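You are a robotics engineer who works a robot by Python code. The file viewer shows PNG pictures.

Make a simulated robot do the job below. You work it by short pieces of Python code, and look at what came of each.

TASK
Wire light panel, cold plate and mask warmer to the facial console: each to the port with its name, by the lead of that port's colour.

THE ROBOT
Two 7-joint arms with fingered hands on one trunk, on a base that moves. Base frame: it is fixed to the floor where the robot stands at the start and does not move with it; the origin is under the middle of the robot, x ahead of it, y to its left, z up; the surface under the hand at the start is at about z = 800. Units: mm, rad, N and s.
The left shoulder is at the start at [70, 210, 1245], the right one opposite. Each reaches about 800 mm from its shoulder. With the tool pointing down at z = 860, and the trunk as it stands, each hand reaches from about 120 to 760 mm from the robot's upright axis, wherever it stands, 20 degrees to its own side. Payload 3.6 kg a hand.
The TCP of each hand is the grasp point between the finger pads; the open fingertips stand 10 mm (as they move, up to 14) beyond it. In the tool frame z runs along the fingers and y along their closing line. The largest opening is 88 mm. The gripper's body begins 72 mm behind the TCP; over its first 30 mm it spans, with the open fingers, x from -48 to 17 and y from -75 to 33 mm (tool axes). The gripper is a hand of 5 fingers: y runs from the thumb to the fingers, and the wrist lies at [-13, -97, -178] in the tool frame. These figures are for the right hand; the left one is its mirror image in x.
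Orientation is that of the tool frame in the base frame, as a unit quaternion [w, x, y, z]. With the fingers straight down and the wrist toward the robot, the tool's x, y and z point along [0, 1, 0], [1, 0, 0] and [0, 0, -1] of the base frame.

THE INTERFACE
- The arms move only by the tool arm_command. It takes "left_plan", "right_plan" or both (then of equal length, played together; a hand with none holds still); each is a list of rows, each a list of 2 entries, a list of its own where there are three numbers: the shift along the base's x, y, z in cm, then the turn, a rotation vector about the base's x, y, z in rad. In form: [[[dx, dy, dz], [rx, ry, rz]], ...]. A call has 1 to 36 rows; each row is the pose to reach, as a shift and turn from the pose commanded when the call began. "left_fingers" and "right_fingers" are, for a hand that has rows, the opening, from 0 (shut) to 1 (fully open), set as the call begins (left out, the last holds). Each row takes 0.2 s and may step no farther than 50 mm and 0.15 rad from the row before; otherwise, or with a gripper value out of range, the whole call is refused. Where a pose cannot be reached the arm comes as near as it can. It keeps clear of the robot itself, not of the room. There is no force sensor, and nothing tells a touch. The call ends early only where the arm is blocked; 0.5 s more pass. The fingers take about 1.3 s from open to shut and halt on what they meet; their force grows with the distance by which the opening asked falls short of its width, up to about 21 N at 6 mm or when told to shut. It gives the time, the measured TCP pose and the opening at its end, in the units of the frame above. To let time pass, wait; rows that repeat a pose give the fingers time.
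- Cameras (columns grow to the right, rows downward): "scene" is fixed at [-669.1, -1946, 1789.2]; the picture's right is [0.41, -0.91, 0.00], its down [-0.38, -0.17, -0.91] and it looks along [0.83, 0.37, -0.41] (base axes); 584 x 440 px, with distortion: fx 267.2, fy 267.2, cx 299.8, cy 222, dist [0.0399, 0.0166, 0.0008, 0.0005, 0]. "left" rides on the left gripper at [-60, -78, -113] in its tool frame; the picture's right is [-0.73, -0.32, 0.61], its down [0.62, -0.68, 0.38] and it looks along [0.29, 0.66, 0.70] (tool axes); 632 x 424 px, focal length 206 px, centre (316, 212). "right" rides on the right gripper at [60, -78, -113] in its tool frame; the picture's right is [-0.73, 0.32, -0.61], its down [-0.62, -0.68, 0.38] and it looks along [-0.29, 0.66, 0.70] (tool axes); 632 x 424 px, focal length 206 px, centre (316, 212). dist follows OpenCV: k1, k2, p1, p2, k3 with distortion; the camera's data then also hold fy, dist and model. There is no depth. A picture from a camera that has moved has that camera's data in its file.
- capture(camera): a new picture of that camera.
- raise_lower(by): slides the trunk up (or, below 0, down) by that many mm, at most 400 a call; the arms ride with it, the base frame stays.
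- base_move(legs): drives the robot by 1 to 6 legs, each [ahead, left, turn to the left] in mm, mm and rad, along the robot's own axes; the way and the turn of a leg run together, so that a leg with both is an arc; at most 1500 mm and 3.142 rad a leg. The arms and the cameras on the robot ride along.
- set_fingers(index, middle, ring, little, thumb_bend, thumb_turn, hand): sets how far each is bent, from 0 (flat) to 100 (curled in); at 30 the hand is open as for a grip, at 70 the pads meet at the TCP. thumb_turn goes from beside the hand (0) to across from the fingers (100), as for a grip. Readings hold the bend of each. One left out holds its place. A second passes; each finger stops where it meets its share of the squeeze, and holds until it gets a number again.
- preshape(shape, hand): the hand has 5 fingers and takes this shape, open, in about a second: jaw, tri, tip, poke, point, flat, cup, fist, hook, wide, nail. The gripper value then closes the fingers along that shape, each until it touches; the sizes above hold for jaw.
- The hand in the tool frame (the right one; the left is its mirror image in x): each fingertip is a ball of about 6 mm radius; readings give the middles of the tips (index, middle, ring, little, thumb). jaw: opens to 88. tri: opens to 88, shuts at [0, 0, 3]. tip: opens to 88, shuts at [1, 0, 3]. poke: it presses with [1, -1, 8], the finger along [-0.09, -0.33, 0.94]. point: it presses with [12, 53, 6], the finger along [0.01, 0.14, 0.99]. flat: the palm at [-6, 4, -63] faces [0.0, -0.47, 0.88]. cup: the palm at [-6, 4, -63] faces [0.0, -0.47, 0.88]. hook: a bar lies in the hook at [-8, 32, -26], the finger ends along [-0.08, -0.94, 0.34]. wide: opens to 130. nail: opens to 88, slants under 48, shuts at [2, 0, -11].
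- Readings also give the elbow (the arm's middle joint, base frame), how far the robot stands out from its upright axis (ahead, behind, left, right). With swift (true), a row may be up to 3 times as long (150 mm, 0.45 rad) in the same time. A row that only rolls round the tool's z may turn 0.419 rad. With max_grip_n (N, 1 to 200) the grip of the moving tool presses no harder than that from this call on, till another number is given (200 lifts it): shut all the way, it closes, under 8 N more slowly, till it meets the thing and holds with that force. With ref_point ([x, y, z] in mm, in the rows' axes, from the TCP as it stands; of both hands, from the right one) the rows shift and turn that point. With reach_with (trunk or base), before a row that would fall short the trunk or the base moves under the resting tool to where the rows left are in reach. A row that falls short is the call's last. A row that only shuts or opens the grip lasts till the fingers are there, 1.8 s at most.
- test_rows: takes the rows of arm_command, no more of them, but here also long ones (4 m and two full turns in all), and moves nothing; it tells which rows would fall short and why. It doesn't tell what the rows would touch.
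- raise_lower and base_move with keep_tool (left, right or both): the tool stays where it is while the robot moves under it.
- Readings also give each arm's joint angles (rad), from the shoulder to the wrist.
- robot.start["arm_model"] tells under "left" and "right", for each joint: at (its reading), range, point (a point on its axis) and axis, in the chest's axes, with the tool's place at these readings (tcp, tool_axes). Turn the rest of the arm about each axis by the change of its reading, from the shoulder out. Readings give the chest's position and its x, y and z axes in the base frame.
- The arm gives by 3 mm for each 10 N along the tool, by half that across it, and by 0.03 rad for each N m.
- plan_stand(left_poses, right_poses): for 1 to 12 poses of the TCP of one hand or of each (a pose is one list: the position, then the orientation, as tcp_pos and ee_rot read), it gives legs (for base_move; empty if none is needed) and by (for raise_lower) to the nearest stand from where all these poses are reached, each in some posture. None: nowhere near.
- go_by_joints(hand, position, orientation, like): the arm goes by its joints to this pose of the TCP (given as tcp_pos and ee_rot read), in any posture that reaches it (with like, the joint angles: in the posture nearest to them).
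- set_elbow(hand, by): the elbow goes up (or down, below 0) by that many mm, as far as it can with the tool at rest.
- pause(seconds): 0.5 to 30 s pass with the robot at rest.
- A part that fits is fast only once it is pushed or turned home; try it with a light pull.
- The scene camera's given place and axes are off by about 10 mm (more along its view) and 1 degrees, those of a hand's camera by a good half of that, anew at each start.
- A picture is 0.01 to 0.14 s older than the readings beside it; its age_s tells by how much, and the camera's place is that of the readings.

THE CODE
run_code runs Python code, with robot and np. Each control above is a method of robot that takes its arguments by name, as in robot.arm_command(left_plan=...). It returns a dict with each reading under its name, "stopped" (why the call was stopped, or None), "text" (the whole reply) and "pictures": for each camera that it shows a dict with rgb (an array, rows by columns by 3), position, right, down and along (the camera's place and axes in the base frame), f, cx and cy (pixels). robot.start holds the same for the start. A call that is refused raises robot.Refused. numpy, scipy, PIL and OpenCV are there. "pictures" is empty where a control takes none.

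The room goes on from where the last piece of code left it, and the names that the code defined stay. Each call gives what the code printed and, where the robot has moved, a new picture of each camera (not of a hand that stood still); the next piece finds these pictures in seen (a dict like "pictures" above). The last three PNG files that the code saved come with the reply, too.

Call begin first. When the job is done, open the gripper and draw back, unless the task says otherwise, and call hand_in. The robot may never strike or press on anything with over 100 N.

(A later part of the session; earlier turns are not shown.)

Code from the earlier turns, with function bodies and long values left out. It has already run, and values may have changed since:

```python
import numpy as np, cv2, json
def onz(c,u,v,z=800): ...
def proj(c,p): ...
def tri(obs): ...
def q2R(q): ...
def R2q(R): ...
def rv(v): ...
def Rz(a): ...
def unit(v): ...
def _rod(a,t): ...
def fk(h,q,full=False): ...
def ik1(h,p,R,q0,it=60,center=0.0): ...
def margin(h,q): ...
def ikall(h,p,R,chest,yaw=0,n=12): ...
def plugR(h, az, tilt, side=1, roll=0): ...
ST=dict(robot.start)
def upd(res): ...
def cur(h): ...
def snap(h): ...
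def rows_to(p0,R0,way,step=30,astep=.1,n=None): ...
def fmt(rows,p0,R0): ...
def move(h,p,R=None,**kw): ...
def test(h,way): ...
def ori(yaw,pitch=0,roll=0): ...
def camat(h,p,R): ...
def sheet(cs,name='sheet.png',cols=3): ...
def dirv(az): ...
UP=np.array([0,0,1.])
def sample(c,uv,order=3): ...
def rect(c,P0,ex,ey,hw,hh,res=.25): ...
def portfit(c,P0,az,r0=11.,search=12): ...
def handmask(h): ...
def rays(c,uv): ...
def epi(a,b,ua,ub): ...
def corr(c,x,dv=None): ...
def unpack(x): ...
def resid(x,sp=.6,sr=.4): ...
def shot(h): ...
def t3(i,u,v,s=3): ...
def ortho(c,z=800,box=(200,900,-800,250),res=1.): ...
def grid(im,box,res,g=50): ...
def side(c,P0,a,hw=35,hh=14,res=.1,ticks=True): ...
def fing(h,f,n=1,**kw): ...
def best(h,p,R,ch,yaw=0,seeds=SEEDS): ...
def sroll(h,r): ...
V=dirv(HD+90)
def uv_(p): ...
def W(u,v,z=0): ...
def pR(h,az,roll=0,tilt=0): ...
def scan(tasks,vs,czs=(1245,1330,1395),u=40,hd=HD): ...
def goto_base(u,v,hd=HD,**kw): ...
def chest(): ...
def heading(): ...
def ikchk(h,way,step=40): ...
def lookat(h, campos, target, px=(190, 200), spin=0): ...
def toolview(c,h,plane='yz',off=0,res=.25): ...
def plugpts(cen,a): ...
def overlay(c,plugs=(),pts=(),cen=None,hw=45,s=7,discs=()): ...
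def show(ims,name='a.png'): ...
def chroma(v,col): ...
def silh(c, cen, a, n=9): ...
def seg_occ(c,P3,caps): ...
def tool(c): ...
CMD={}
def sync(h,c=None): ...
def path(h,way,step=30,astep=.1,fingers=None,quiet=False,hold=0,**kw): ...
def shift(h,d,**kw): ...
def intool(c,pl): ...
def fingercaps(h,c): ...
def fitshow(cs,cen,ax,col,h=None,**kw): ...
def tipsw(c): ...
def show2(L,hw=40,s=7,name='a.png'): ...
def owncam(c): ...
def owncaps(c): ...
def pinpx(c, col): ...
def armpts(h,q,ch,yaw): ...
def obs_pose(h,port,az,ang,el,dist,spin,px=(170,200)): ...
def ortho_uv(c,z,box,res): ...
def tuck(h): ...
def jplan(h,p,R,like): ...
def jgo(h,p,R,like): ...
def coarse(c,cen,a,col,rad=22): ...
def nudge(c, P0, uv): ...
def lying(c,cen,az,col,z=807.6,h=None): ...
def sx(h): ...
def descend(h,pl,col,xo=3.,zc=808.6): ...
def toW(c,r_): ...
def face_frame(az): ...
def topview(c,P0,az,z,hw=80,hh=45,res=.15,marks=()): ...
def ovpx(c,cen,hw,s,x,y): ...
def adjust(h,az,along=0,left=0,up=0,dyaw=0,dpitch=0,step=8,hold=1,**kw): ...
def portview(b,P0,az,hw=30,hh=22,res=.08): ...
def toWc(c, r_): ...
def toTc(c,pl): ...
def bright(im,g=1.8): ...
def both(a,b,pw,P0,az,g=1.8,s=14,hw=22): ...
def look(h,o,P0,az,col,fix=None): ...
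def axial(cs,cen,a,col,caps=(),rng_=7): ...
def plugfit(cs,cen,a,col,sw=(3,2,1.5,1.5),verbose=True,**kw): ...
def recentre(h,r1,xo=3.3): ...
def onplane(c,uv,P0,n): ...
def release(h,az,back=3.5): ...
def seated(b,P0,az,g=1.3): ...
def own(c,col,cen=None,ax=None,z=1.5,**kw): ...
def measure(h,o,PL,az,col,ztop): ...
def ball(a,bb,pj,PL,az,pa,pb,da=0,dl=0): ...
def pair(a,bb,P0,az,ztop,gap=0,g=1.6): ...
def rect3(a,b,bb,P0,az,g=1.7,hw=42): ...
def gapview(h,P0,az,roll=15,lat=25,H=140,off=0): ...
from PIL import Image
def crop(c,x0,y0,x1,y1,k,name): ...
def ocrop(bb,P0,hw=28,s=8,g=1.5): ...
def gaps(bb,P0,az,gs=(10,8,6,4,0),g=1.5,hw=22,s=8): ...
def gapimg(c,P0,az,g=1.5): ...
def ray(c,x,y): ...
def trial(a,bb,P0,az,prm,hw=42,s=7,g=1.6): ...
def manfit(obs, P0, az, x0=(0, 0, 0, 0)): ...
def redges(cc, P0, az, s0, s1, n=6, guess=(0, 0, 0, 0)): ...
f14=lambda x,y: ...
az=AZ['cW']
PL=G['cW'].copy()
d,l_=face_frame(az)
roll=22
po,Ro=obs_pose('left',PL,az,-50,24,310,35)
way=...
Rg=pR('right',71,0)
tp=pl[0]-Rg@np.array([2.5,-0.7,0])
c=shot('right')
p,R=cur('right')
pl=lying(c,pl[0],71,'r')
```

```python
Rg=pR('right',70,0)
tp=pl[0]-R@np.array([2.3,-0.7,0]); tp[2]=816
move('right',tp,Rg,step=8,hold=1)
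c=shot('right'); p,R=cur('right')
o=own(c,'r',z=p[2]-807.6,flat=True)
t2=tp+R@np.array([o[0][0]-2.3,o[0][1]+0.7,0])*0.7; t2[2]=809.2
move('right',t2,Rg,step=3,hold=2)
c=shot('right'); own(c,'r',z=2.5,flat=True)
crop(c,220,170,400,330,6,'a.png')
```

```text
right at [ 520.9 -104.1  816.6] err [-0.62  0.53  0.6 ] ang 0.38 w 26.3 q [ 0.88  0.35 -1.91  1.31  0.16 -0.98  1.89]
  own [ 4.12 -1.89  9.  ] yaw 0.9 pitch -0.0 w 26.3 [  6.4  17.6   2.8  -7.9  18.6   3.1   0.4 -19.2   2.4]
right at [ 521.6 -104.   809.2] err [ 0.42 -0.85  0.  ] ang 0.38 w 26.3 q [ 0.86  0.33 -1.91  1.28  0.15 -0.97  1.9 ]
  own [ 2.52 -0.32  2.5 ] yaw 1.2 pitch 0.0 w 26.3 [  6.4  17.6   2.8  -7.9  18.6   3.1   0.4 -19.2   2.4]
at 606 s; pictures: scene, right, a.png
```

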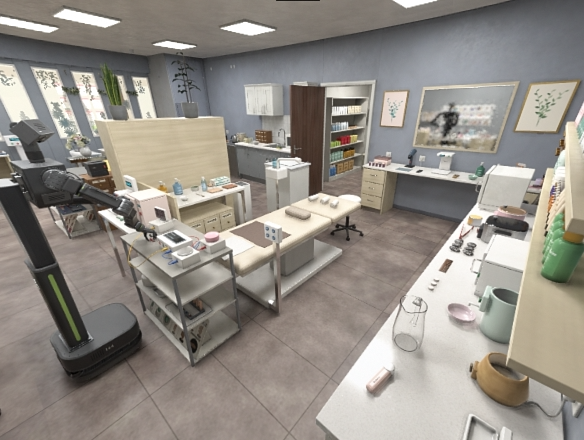

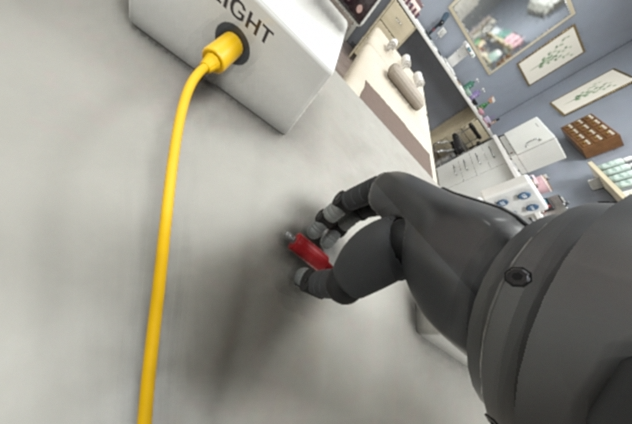

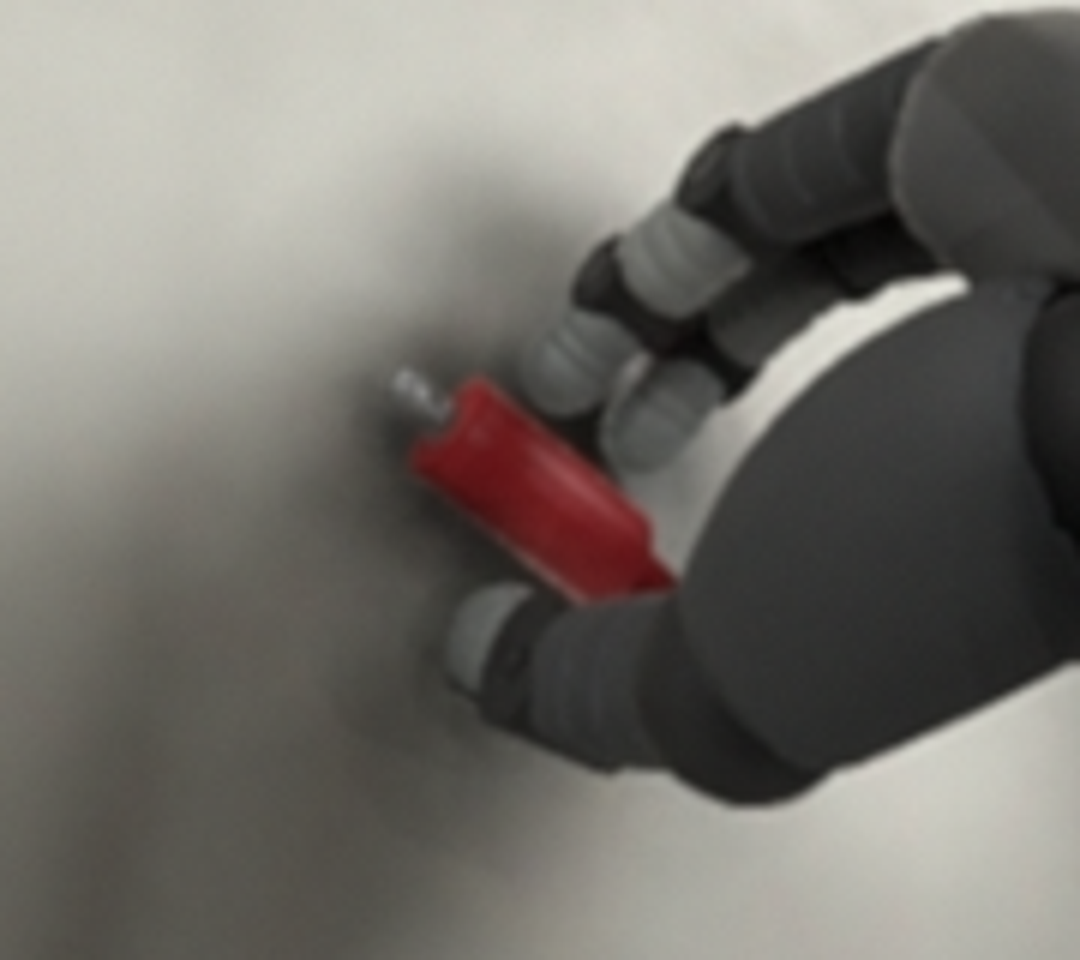

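```python
fing('right',0,n=2,max_grip_n=12)
c=shot('right'); own(c,'r',z=2.5)
shift('right',UP*2.5,step=2,hold=2)
c=shot('right'); own(c,'r',z=2.5)
shift('right',UP*12,step=3,hold=2)
c=shot('right'); own(c,'r',z=2.5)
crop(c,220,170,400,330,5,'b.png')
```

```text
own [2.67 0.3  2.46] yaw 5.0 pitch -6.9 w 10.1 [  7.1  10.2   3.1  -8.    9.7   2.5   0.2 -10.9   1.8]
right at [ 522.3 -103.1  812.8] err [1.12 0.05 1.1 ] ang 0.33 w 9.2 q [ 0.86  0.33 -1.91  1.28  0.16 -0.97  1.89]
  own [ 2.3  -0.28  2.37] yaw 13.8 pitch -21.4 w 9.2 [  7.1  10.2   3.1  -8.    9.7   2.5   0.2 -10.9   1.8]
right at [ 521.6 -103.4  825.4] err [ 0.42 -0.25  1.7 ] ang 0.38 w 9.1 q [ 0.88  0.36 -1.9   1.34  0.17 -1.    1.88]
  own [ 2.23 -0.07  2.47] yaw 1.7 pitch -4.5 w 9.1 [  7.1  10.2   3.1  -8.    9.7   2.5   0.2 -10.9   1.8]
at 610 s; pictures: scene, right, b.png
```

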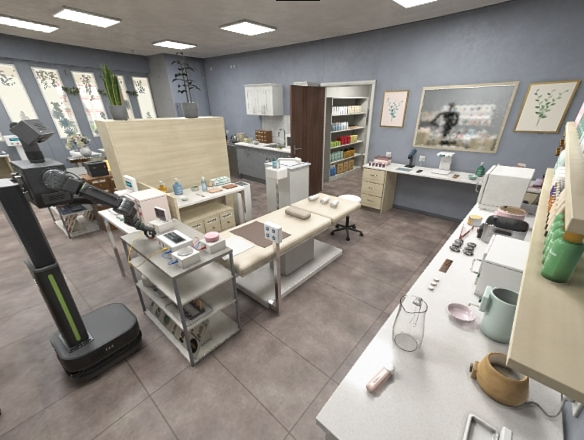

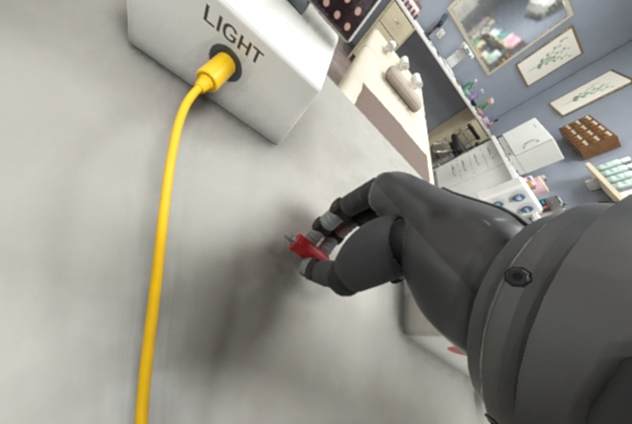

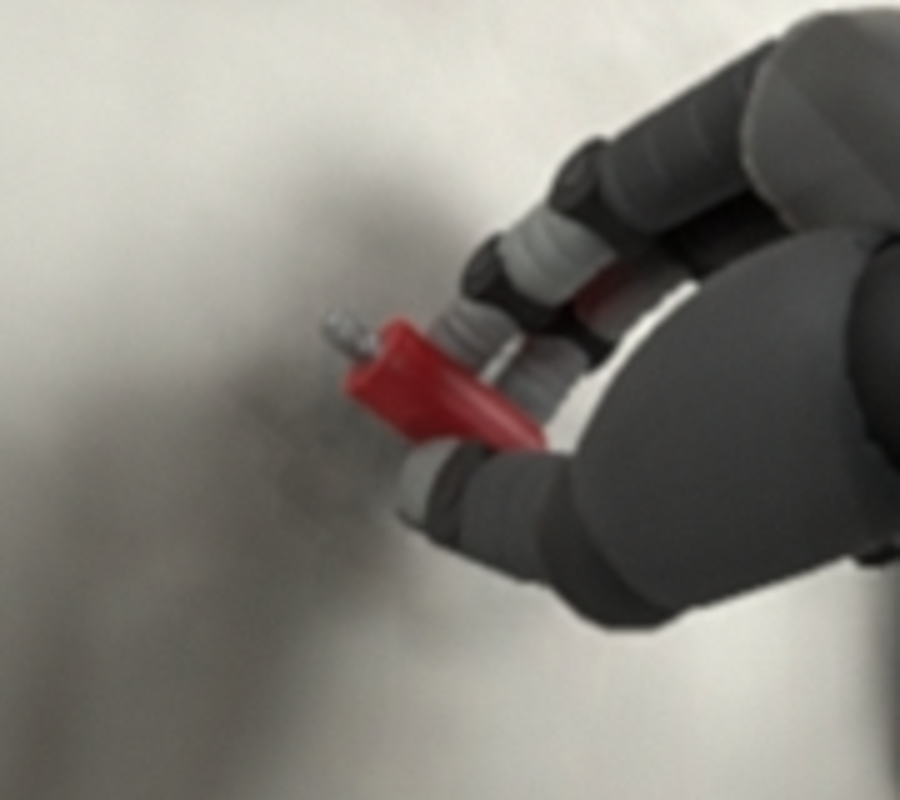

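```python
way=[(W(505,0,858),pR('right',62,5)),(W(482,-50,870),pR('right',30,16)),(W(466,-100,874),pR('right',0,roll)),(W(464,-146,872),pR('right',az,roll))]
test('right',way)
path('right',way,step=12)
c=shot('right'); own(c,'r',z=2.5)
po,Ro=obs_pose('left',PL,az,-48,24,280,35)
path('left',[(po+UP*80+V*100,Ro),(po,Ro)],step=40)
l=shot('left')
crop(l,380,100,632,300,5,'l.png')
```

```text
every row is in reach
right fingertips at the last pose, as now bent (base frame): [[416.0, -268.0, 864.0], [402.0, -264.0, 865.0], [387.0, -269.0, 924.0], [377.0, -267.0, 928.0], [415.0, -248.0, 874.0]]
right at [ 413.7 -258.1  874.4] err [1.49 0.15 2.4 ] ang 0.3 w 7.8 q [ 0.8   0.85 -1.57  1.66  0.82 -1.3   2.65]
  own [ 3.87 -0.72  2.59] yaw -0.7 pitch 9.8 w 7.8 [  6.4  10.3   3.8  -7.2   8.4   4.4   0.7 -11.8   3.2]
left at [ 484.4 -107.7  926.5] err [-2.72  0.89 -0.32] ang 0.25 w 17.4 q [-0.07  0.06 -0.66  1.47 -0.15  0.01  0.14]
at 617 s; pictures: scene, right, left, l.png
```

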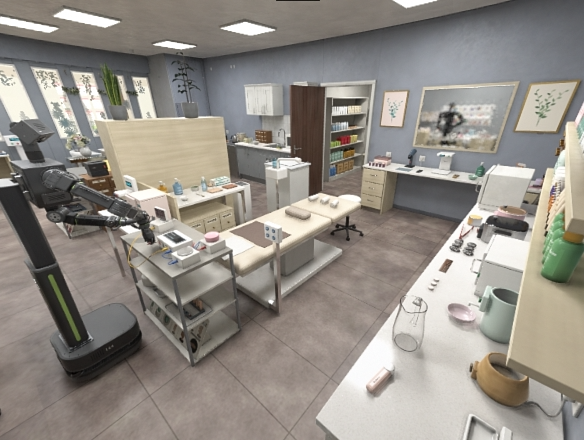

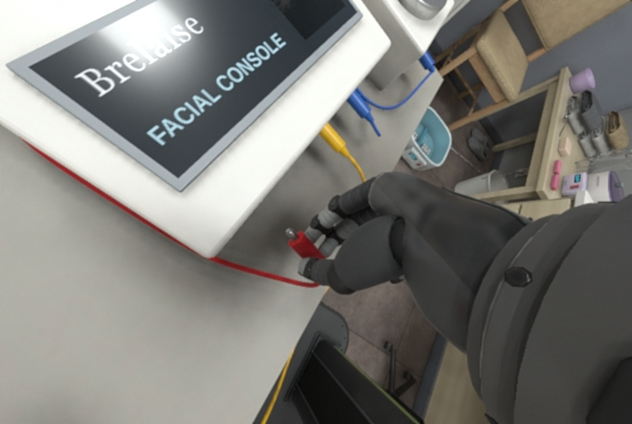

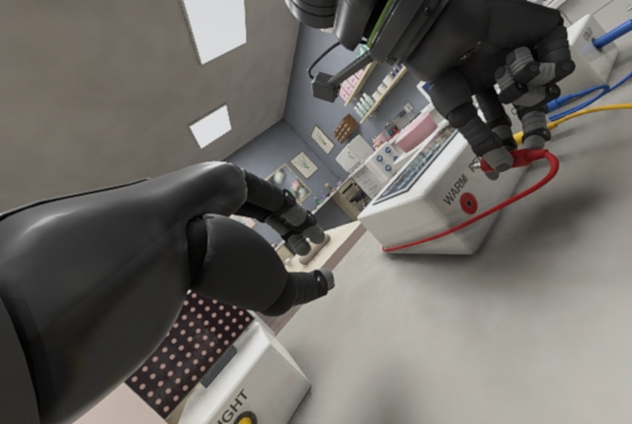

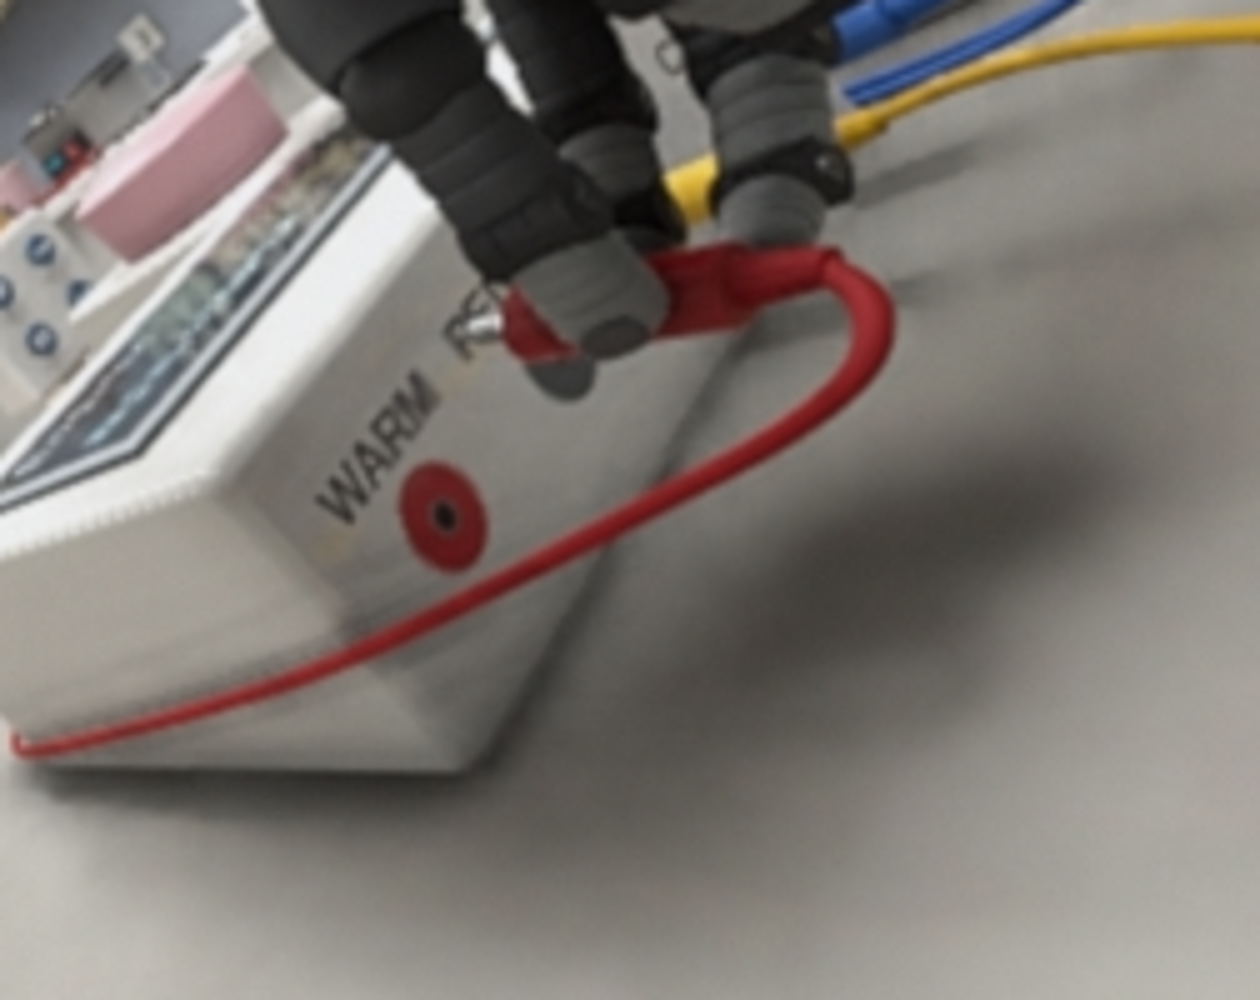

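```python
pf=portfit(l,PL,az); print(pf['P']-PL,pf['r'],pf['rms'])
Ri=pR('right',az,roll)
tcp=PL-d*20-Ri@np.array([3.5+25,-0.5,1.0])
move('right',tcp,Ri,step=8,hold=2)
a,bb,pj=measure('right','left',PL,az,'r',881)
```

```text
[-0.35 -1.2  -1.33] 11.931507956630739 0.16048250923698187
right at [ 419.1 -260.8  841.1] err [-0.48 -1.5  -0.8 ] ang 0.3 w 8.8 q [ 0.77  0.78 -1.57  1.52  0.81 -1.23  2.62]
  own [ 3.46 -0.92  2.11] yaw 0.9 pitch 9.8 w 8.8 [  8.    9.8   2.9  -7.3  10.2   3.3   0.6 -11.7   2.7]
port [-0.36 -1.23 -1.51] 11.99 0.18
plug [ 424.2  -260.98  841.49] az -20.0 el 12.8 n 27 rms 0.30 bias -0.03 
tip [-19.27  -2.64   5.89] cam 13.221521311451458 982.6030266580522 (array([ 4.21, -1.8 ,  0.71]), array([ 0.97, -0.03, -0.23]))
at 619 s; pictures: scene, right, a.png, b.png
```

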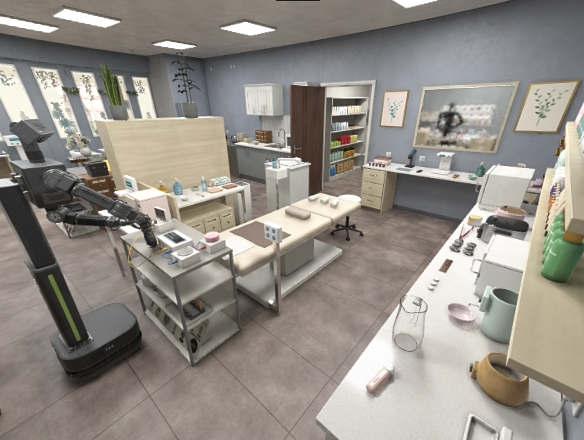

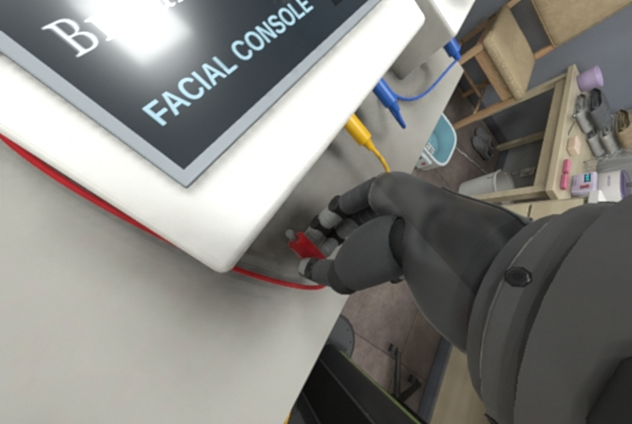

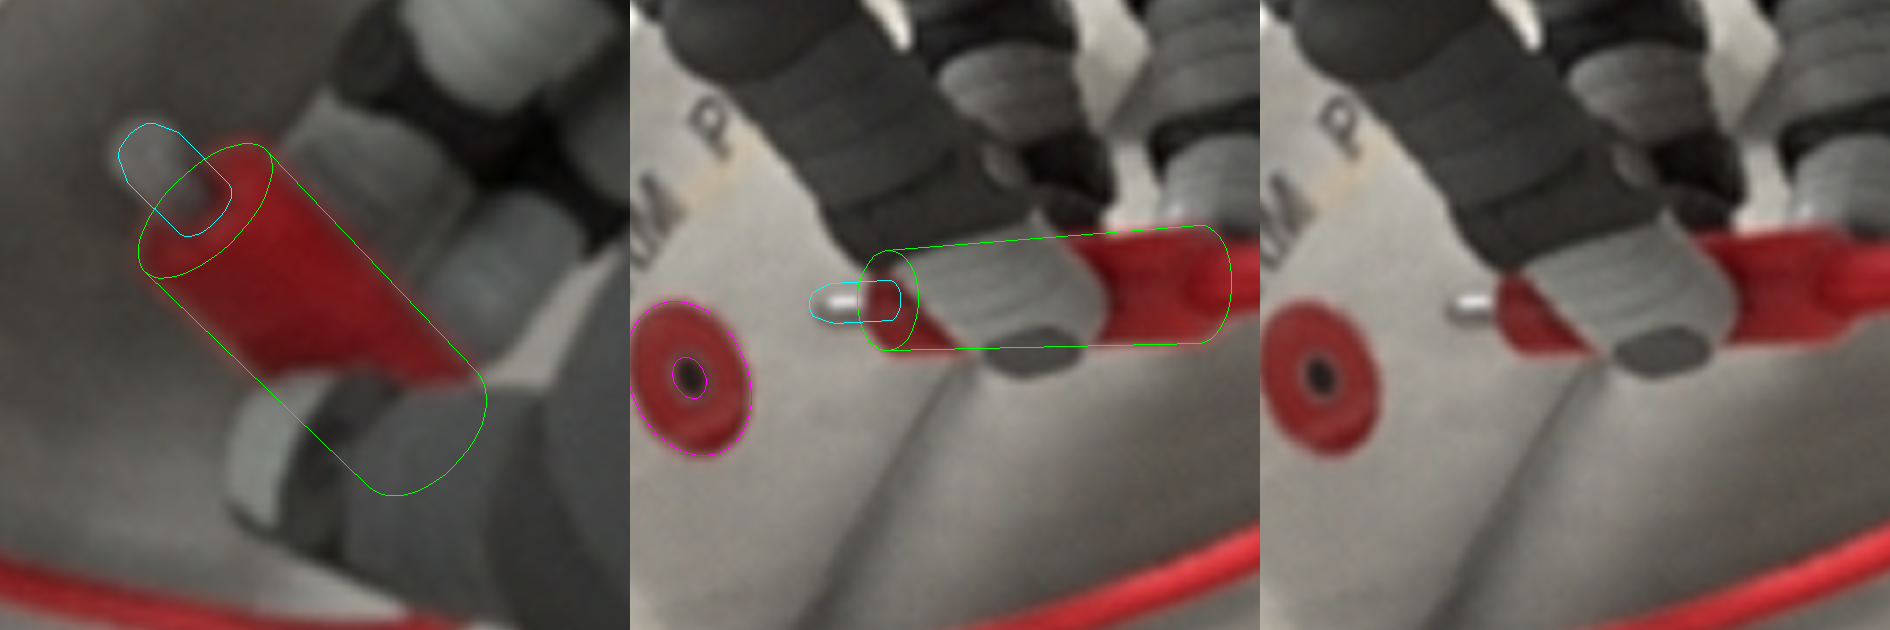

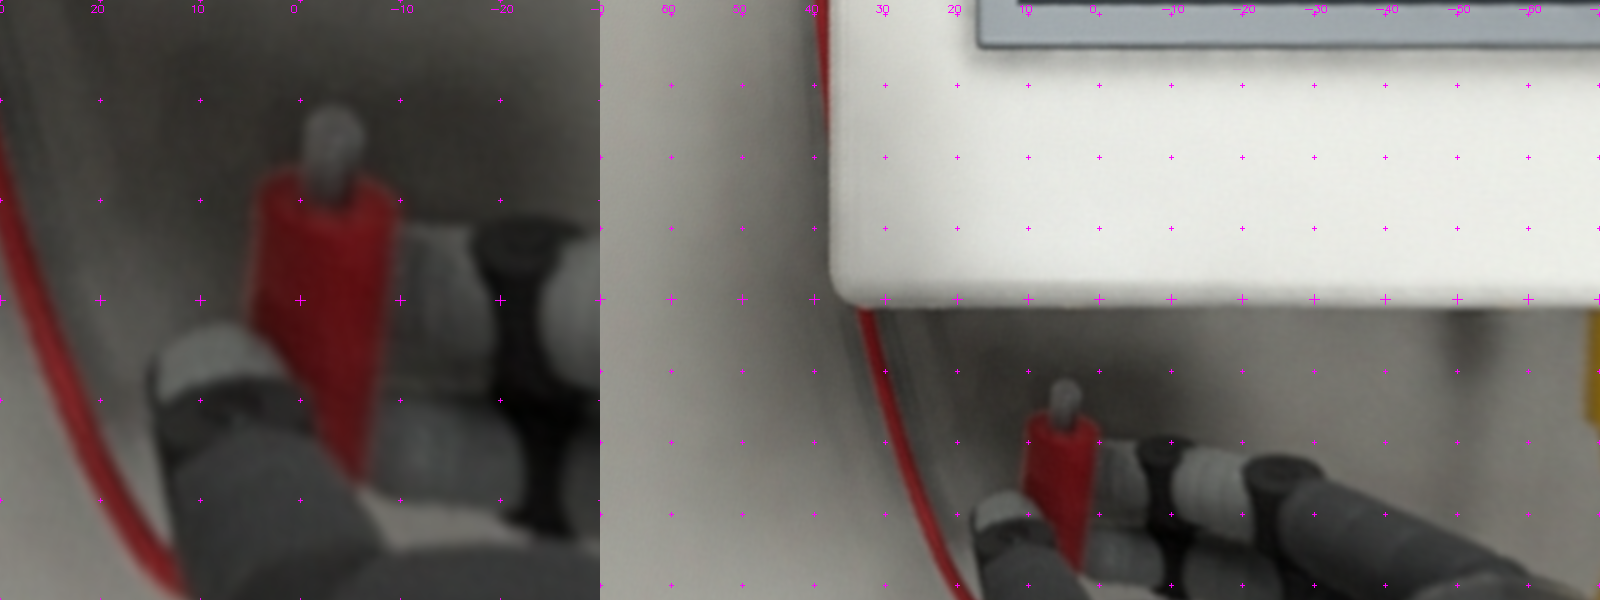

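```python
adjust('right',az,along=13,left=2.6,up=-5.2,step=5,hold=2)
a,bb,pj=measure('right','left',PL,az,'r',881)
crop(bb,450,175,540,235,14,'c.png')
```

```text
right at [ 433.5 -261.8  837.1] err [ 0.71 -1.31  0.4 ] ang 0.31 w 8.8 q [ 0.77  0.74 -1.56  1.45  0.82 -1.22  2.58]
  own [ 3.49 -0.89  2.1 ] yaw -4.8 pitch 14.7 w 8.8 [  8.    9.8   2.9  -7.3  10.2   3.3   0.6 -11.7   2.7]
port [-0.35 -1.19 -1.54] 11.96 0.79
plug [ 437.83 -262.4   836.49] az -16.9 el 18.6 n 27 rms 0.35 bias 0.10 
tip [-6.43  1.19  3.32] cam 26.624937183598377 978.3033010292286 (array([ 4.2 , -1.42,  1.26]), array([ 0.95, -0.11, -0.3 ]))
at 621 s; pictures: scene, right, a.png, b.png, c.png
```

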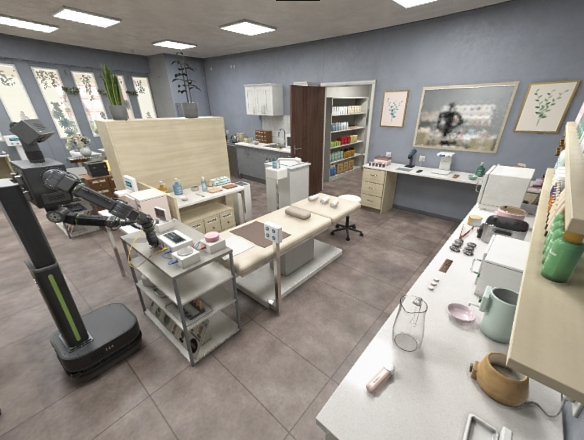

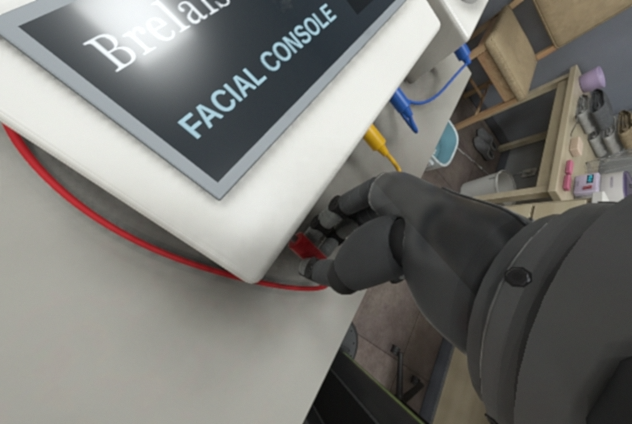

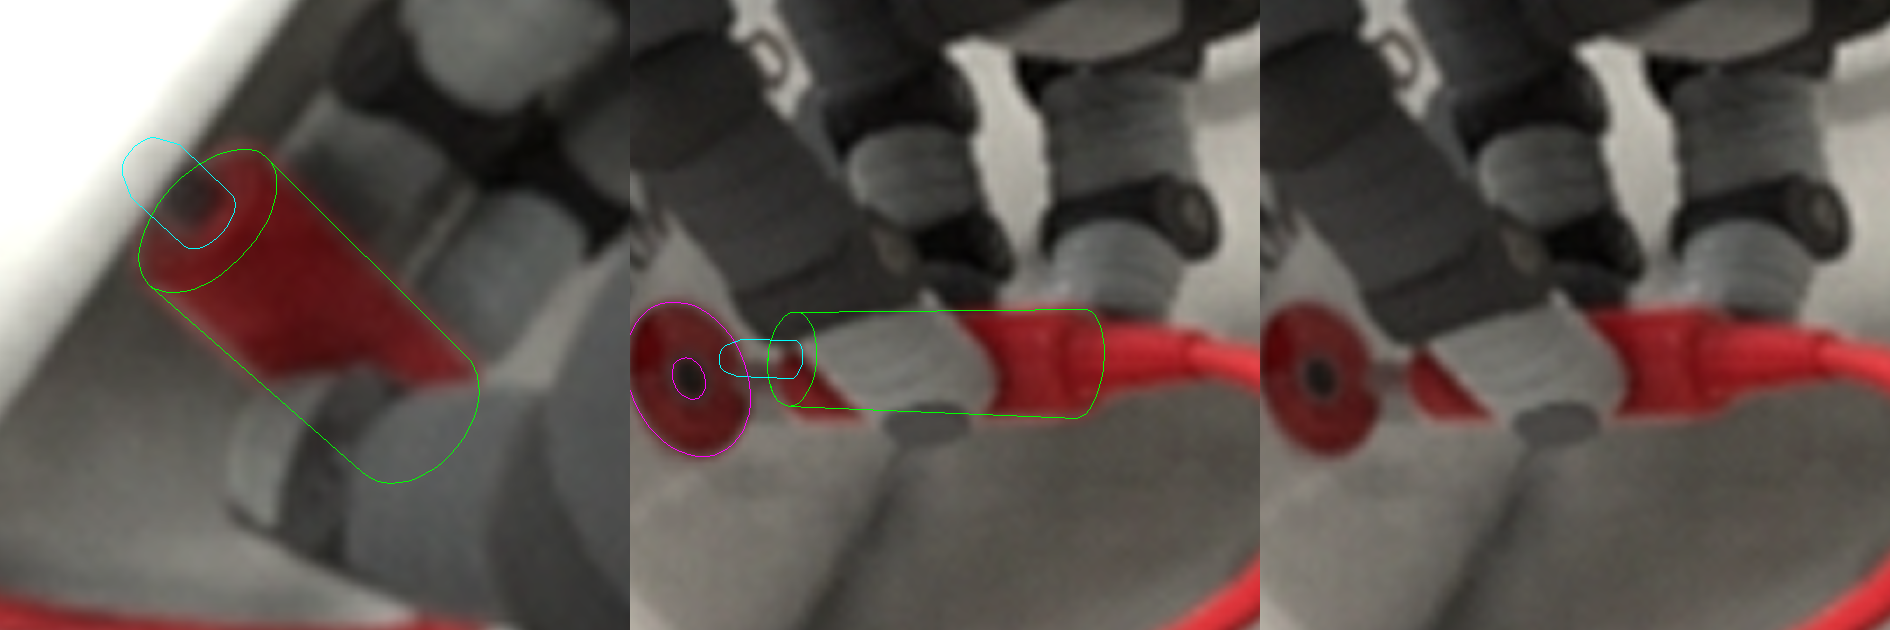

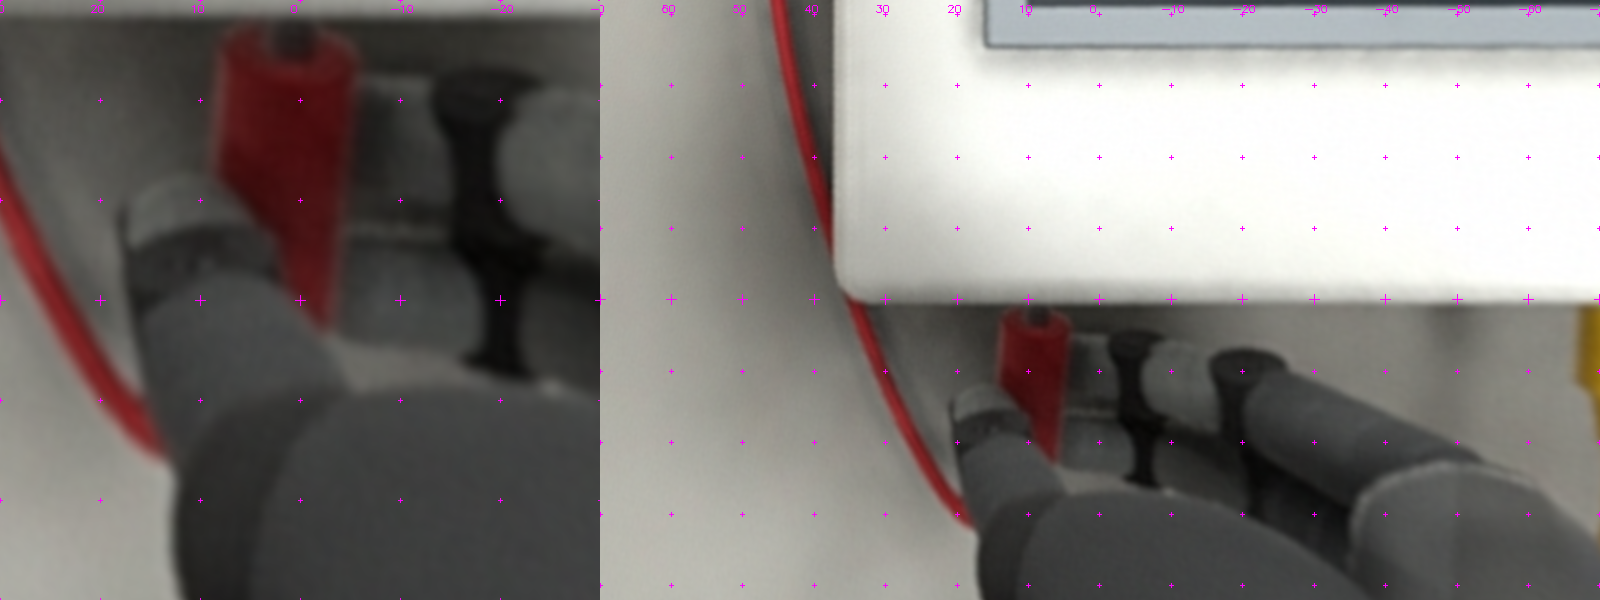

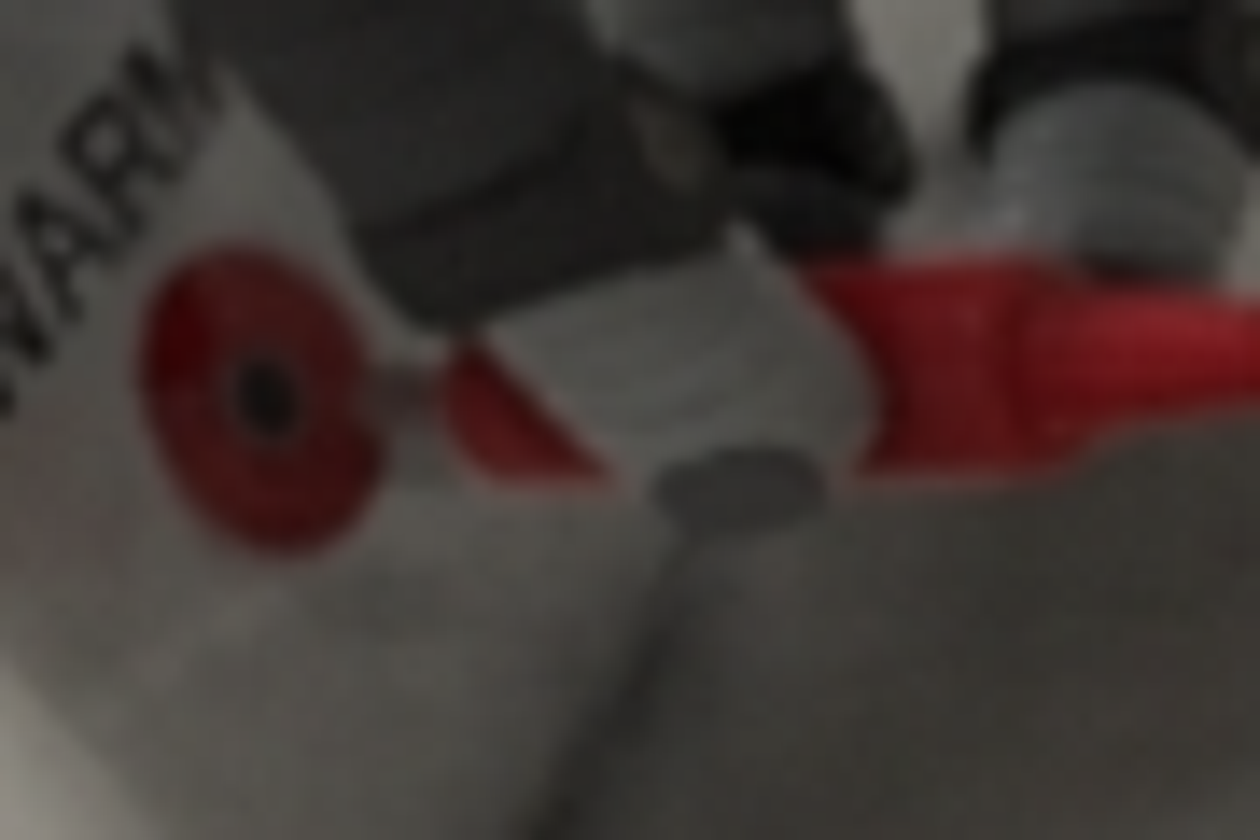

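```python
adjust('right',az,along=5,left=-0.8,up=1.0,step=3,hold=2)
a,bb,pj=measure('right','left',PL,az,'r',881)
crop(bb,450,175,540,235,14,'c.png')
```

```text
right at [ 436.6 -263.6  838.3] err [-0.75 -0.92  0.6 ] ang 0.31 w 8.5 q [ 0.8   0.74 -1.59  1.45  0.84 -1.22  2.58]
  own [ 0.52 -1.17  2.31] yaw -12.8 pitch 25.5 w 8.5 [  8.    9.8   2.9  -7.3  10.2   3.3   0.6 -11.7   2.7]
port [-0.22 -0.74 -1.33] 11.67 0.99
plug [ 435.86 -261.17  836.5 ] az -18.9 el 11.5 n 20 rms 0.41 bias 0.27 
tip [-7.88  0.95  0.31] cam 30.038800246502298 979.4030021436428 (array([-1.36, -1.33,  2.52]), array([ 0.98, -0.03, -0.21]))
at 622 s; pictures: scene, right, a.png, b.png, c.png
```

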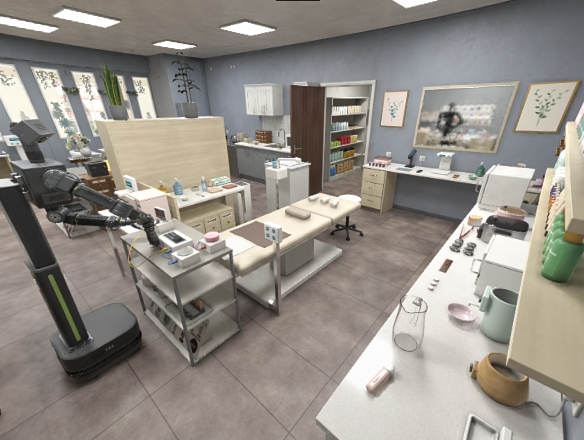

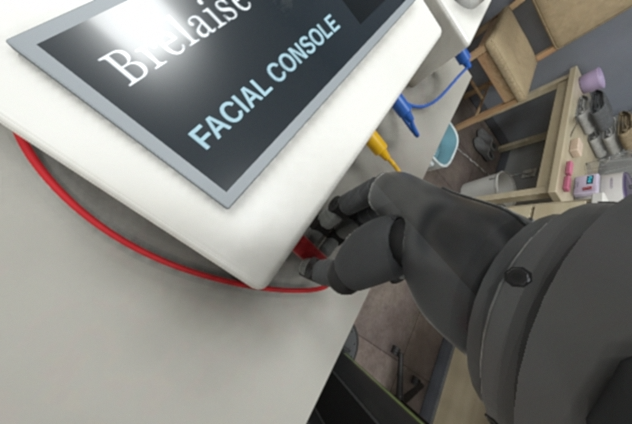

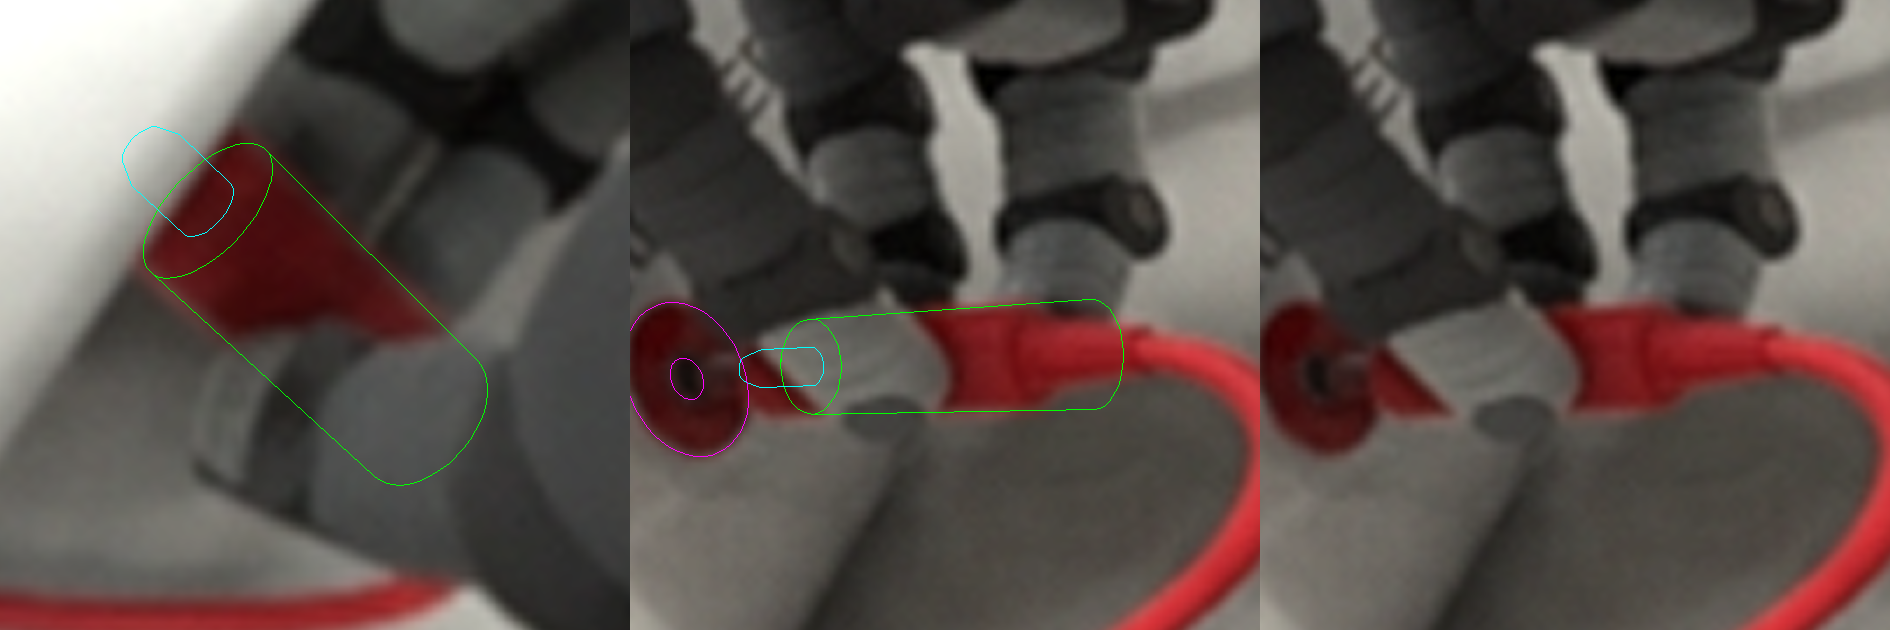

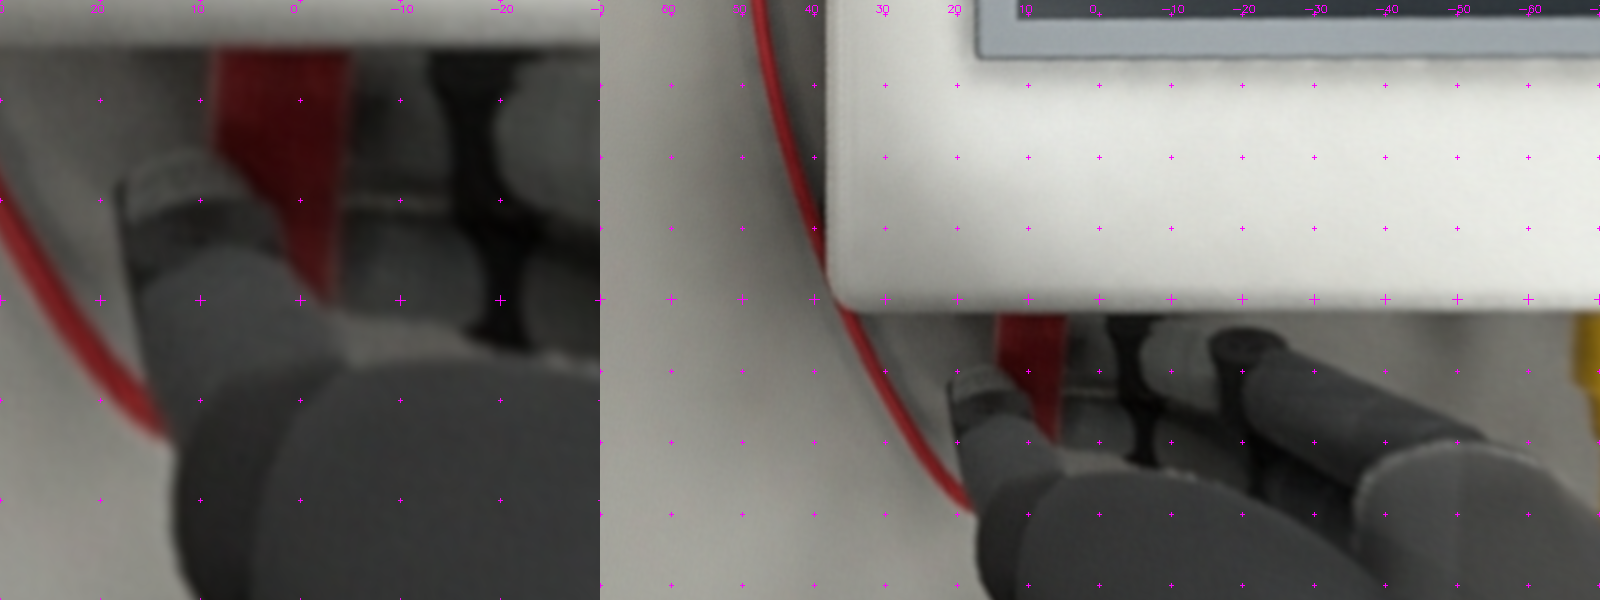

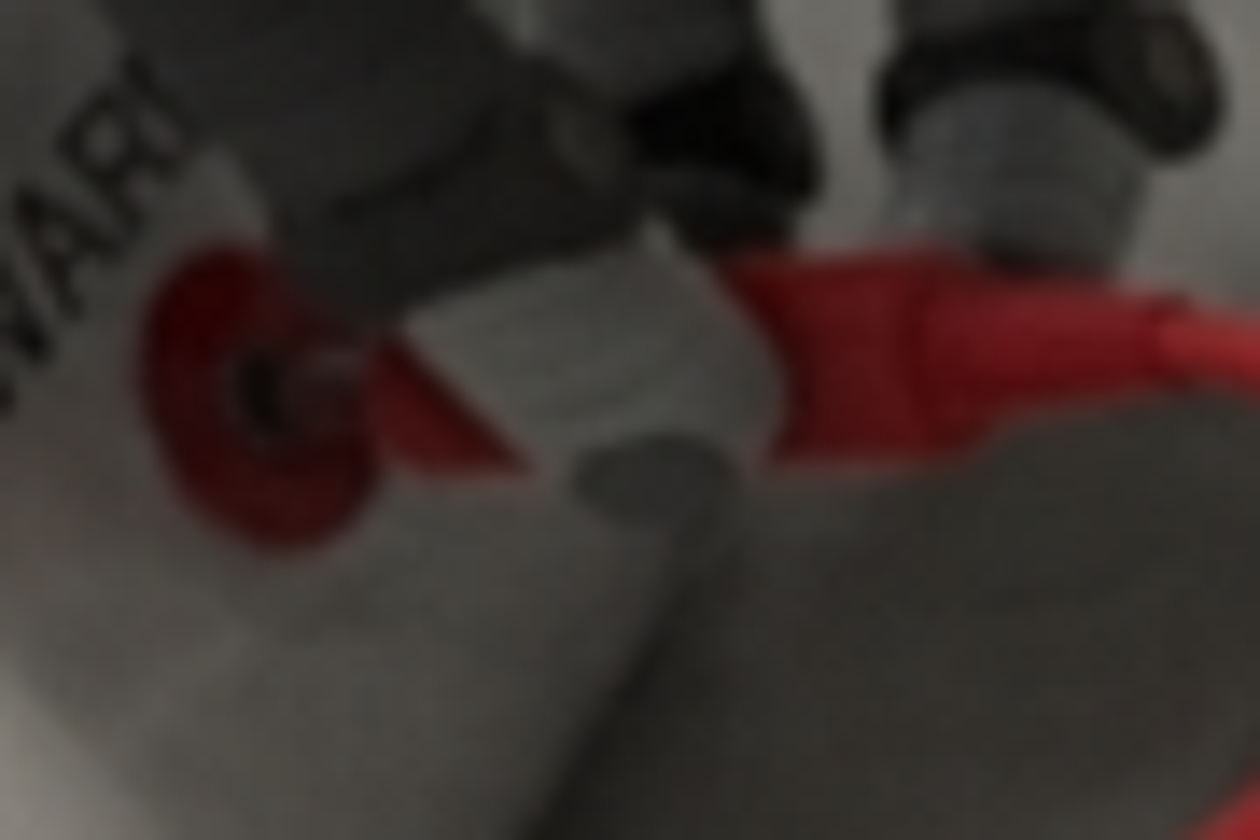

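```python
def oc2(bb): 
    im=Image.fromarray(bb['rgb']).crop((455,180,535,225)).resize((80*8,45*8),Image.BICUBIC)
    return (255*(np.asarray(im)/255.)**(1/1.8)).astype(np.uint8)
ims=[]
adjust('right',az,along=4.5,step=1.5,hold=2)
ims.append(oc2(shot('left'))); print(ST['right_fingertips'], (cur('right')[0]-PL)@d,(CMD['right'][0]-PL)@d)
adjust('right',az,along=1.5,up=1.5,left=-0.5,step=1.2,hold=2)
ims.append(oc2(shot('left'))); print(ST['right_fingertips'], (cur('right')[0]-PL)@d,(CMD['right'][0]-PL)@d)
show(ims)
```

```text
right at [ 441.2 -264.5  838.7] err [-0.47 -0.54  1.  ] ang 0.31 w 8.4 q [ 0.81  0.73 -1.58  1.42  0.85 -1.21  2.57]
[[5.6, 10.1, 3.4], [-7.3, 10.2, 3.3], [-21.1, -3.3, -54.7], [-31.4, -4.8, -59.7], [-1.1, -10.6, 2.4]] -26.294052605186334 -26.000000000000043
right at [ 442.3 -265.6  839.5] err [-0.66 -0.73  0.3 ] ang 0.3 w 8.2 q [ 0.81  0.73 -1.58  1.43  0.85 -1.22  2.57]
[[5.6, 10.1, 3.4], [-7.3, 10.2, 3.3], [-21.1, -3.3, -54.7], [-31.4, -4.8, -59.7], [-1.1, -10.6, 2.4]] -24.92693401765698 -24.500000000000046
at 624 s; pictures: scene, right, a.png
```

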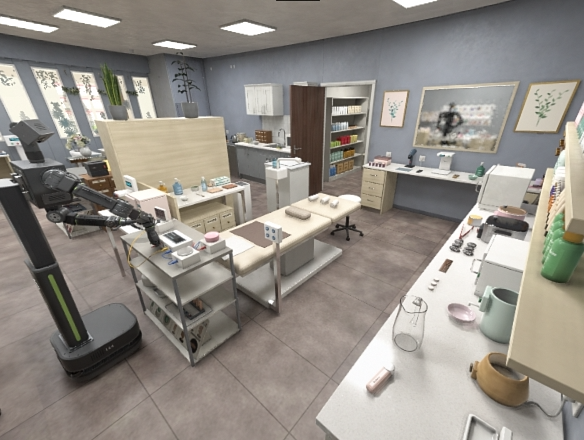

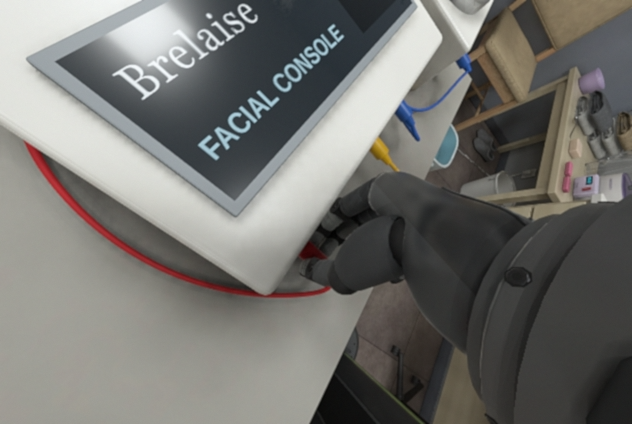

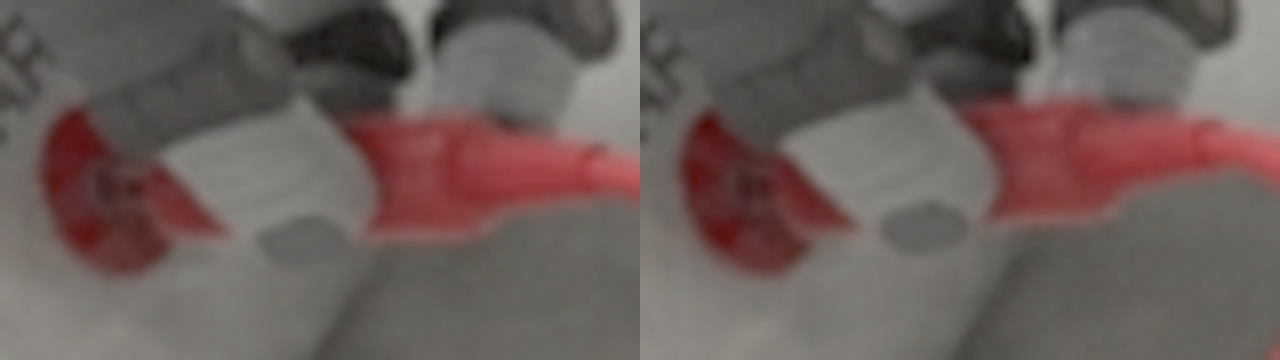

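```python
ims=[]
for i in range(2):
    adjust('right',az,along=1.0,up=1.9,left=-0.7,step=1.2,hold=2)
    ims.append(oc2(shot('left'))); print(ST['right_fingertips'], (cur('right')[0]-PL)@d,(CMD['right'][0]-PL)@d)
a,bb,pj=measure('right','left',PL,az,'r',881)
show(ims,'a.png')
show(gaps(bb,PL,az,gs=(7,5,3)),'c.png')
```

```text
right at [ 443.3 -265.8  841.2] err [-0.42  0.02  0.1 ] ang 0.38 w 8.2 q [ 0.81  0.73 -1.58  1.43  0.86 -1.22  2.56]
[[5.6, 10.1, 3.4], [-7.3, 10.2, 3.3], [-21.1, -3.3, -54.7], [-31.4, -4.8, -59.7], [-1.1, -10.6, 2.4]] -23.911311213848006 -23.500000000000036
right at [ 441.6 -266.9  843.7] err [-2.88 -0.12  0.7 ] ang 0.53 w 8.2 q [ 0.81  0.74 -1.58  1.44  0.86 -1.23  2.56]
[[5.6, 10.1, 3.4], [-7.3, 10.2, 3.3], [-21.1, -3.3, -54.7], [-31.4, -4.8, -59.7], [-1.0, -10.6, 2.3]] -25.228887883949618 -22.500000000000025
  own [ 5.74 -2.04  2.  ] yaw -10.0 pitch 12.3 w 8.2 [  5.6  10.1   3.4  -7.3  10.2   3.3  -1.  -10.6   2.3]
port [-0.08 -0.28 -1.71] 11.45 1.01
plug [ 445.62 -265.73  842.47] az -15.3 el 1.1 n 18 rms 0.25 bias 0.27 
tip [3.28 0.91 1.8 ] cam 37.333138494628656 986.1008097047992 (array([ 2.56, -1.12,  3.39]), array([ 1.  , -0.03, -0.02]))
at 626 s; pictures: scene, right, b.png, a.png, c.png
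```

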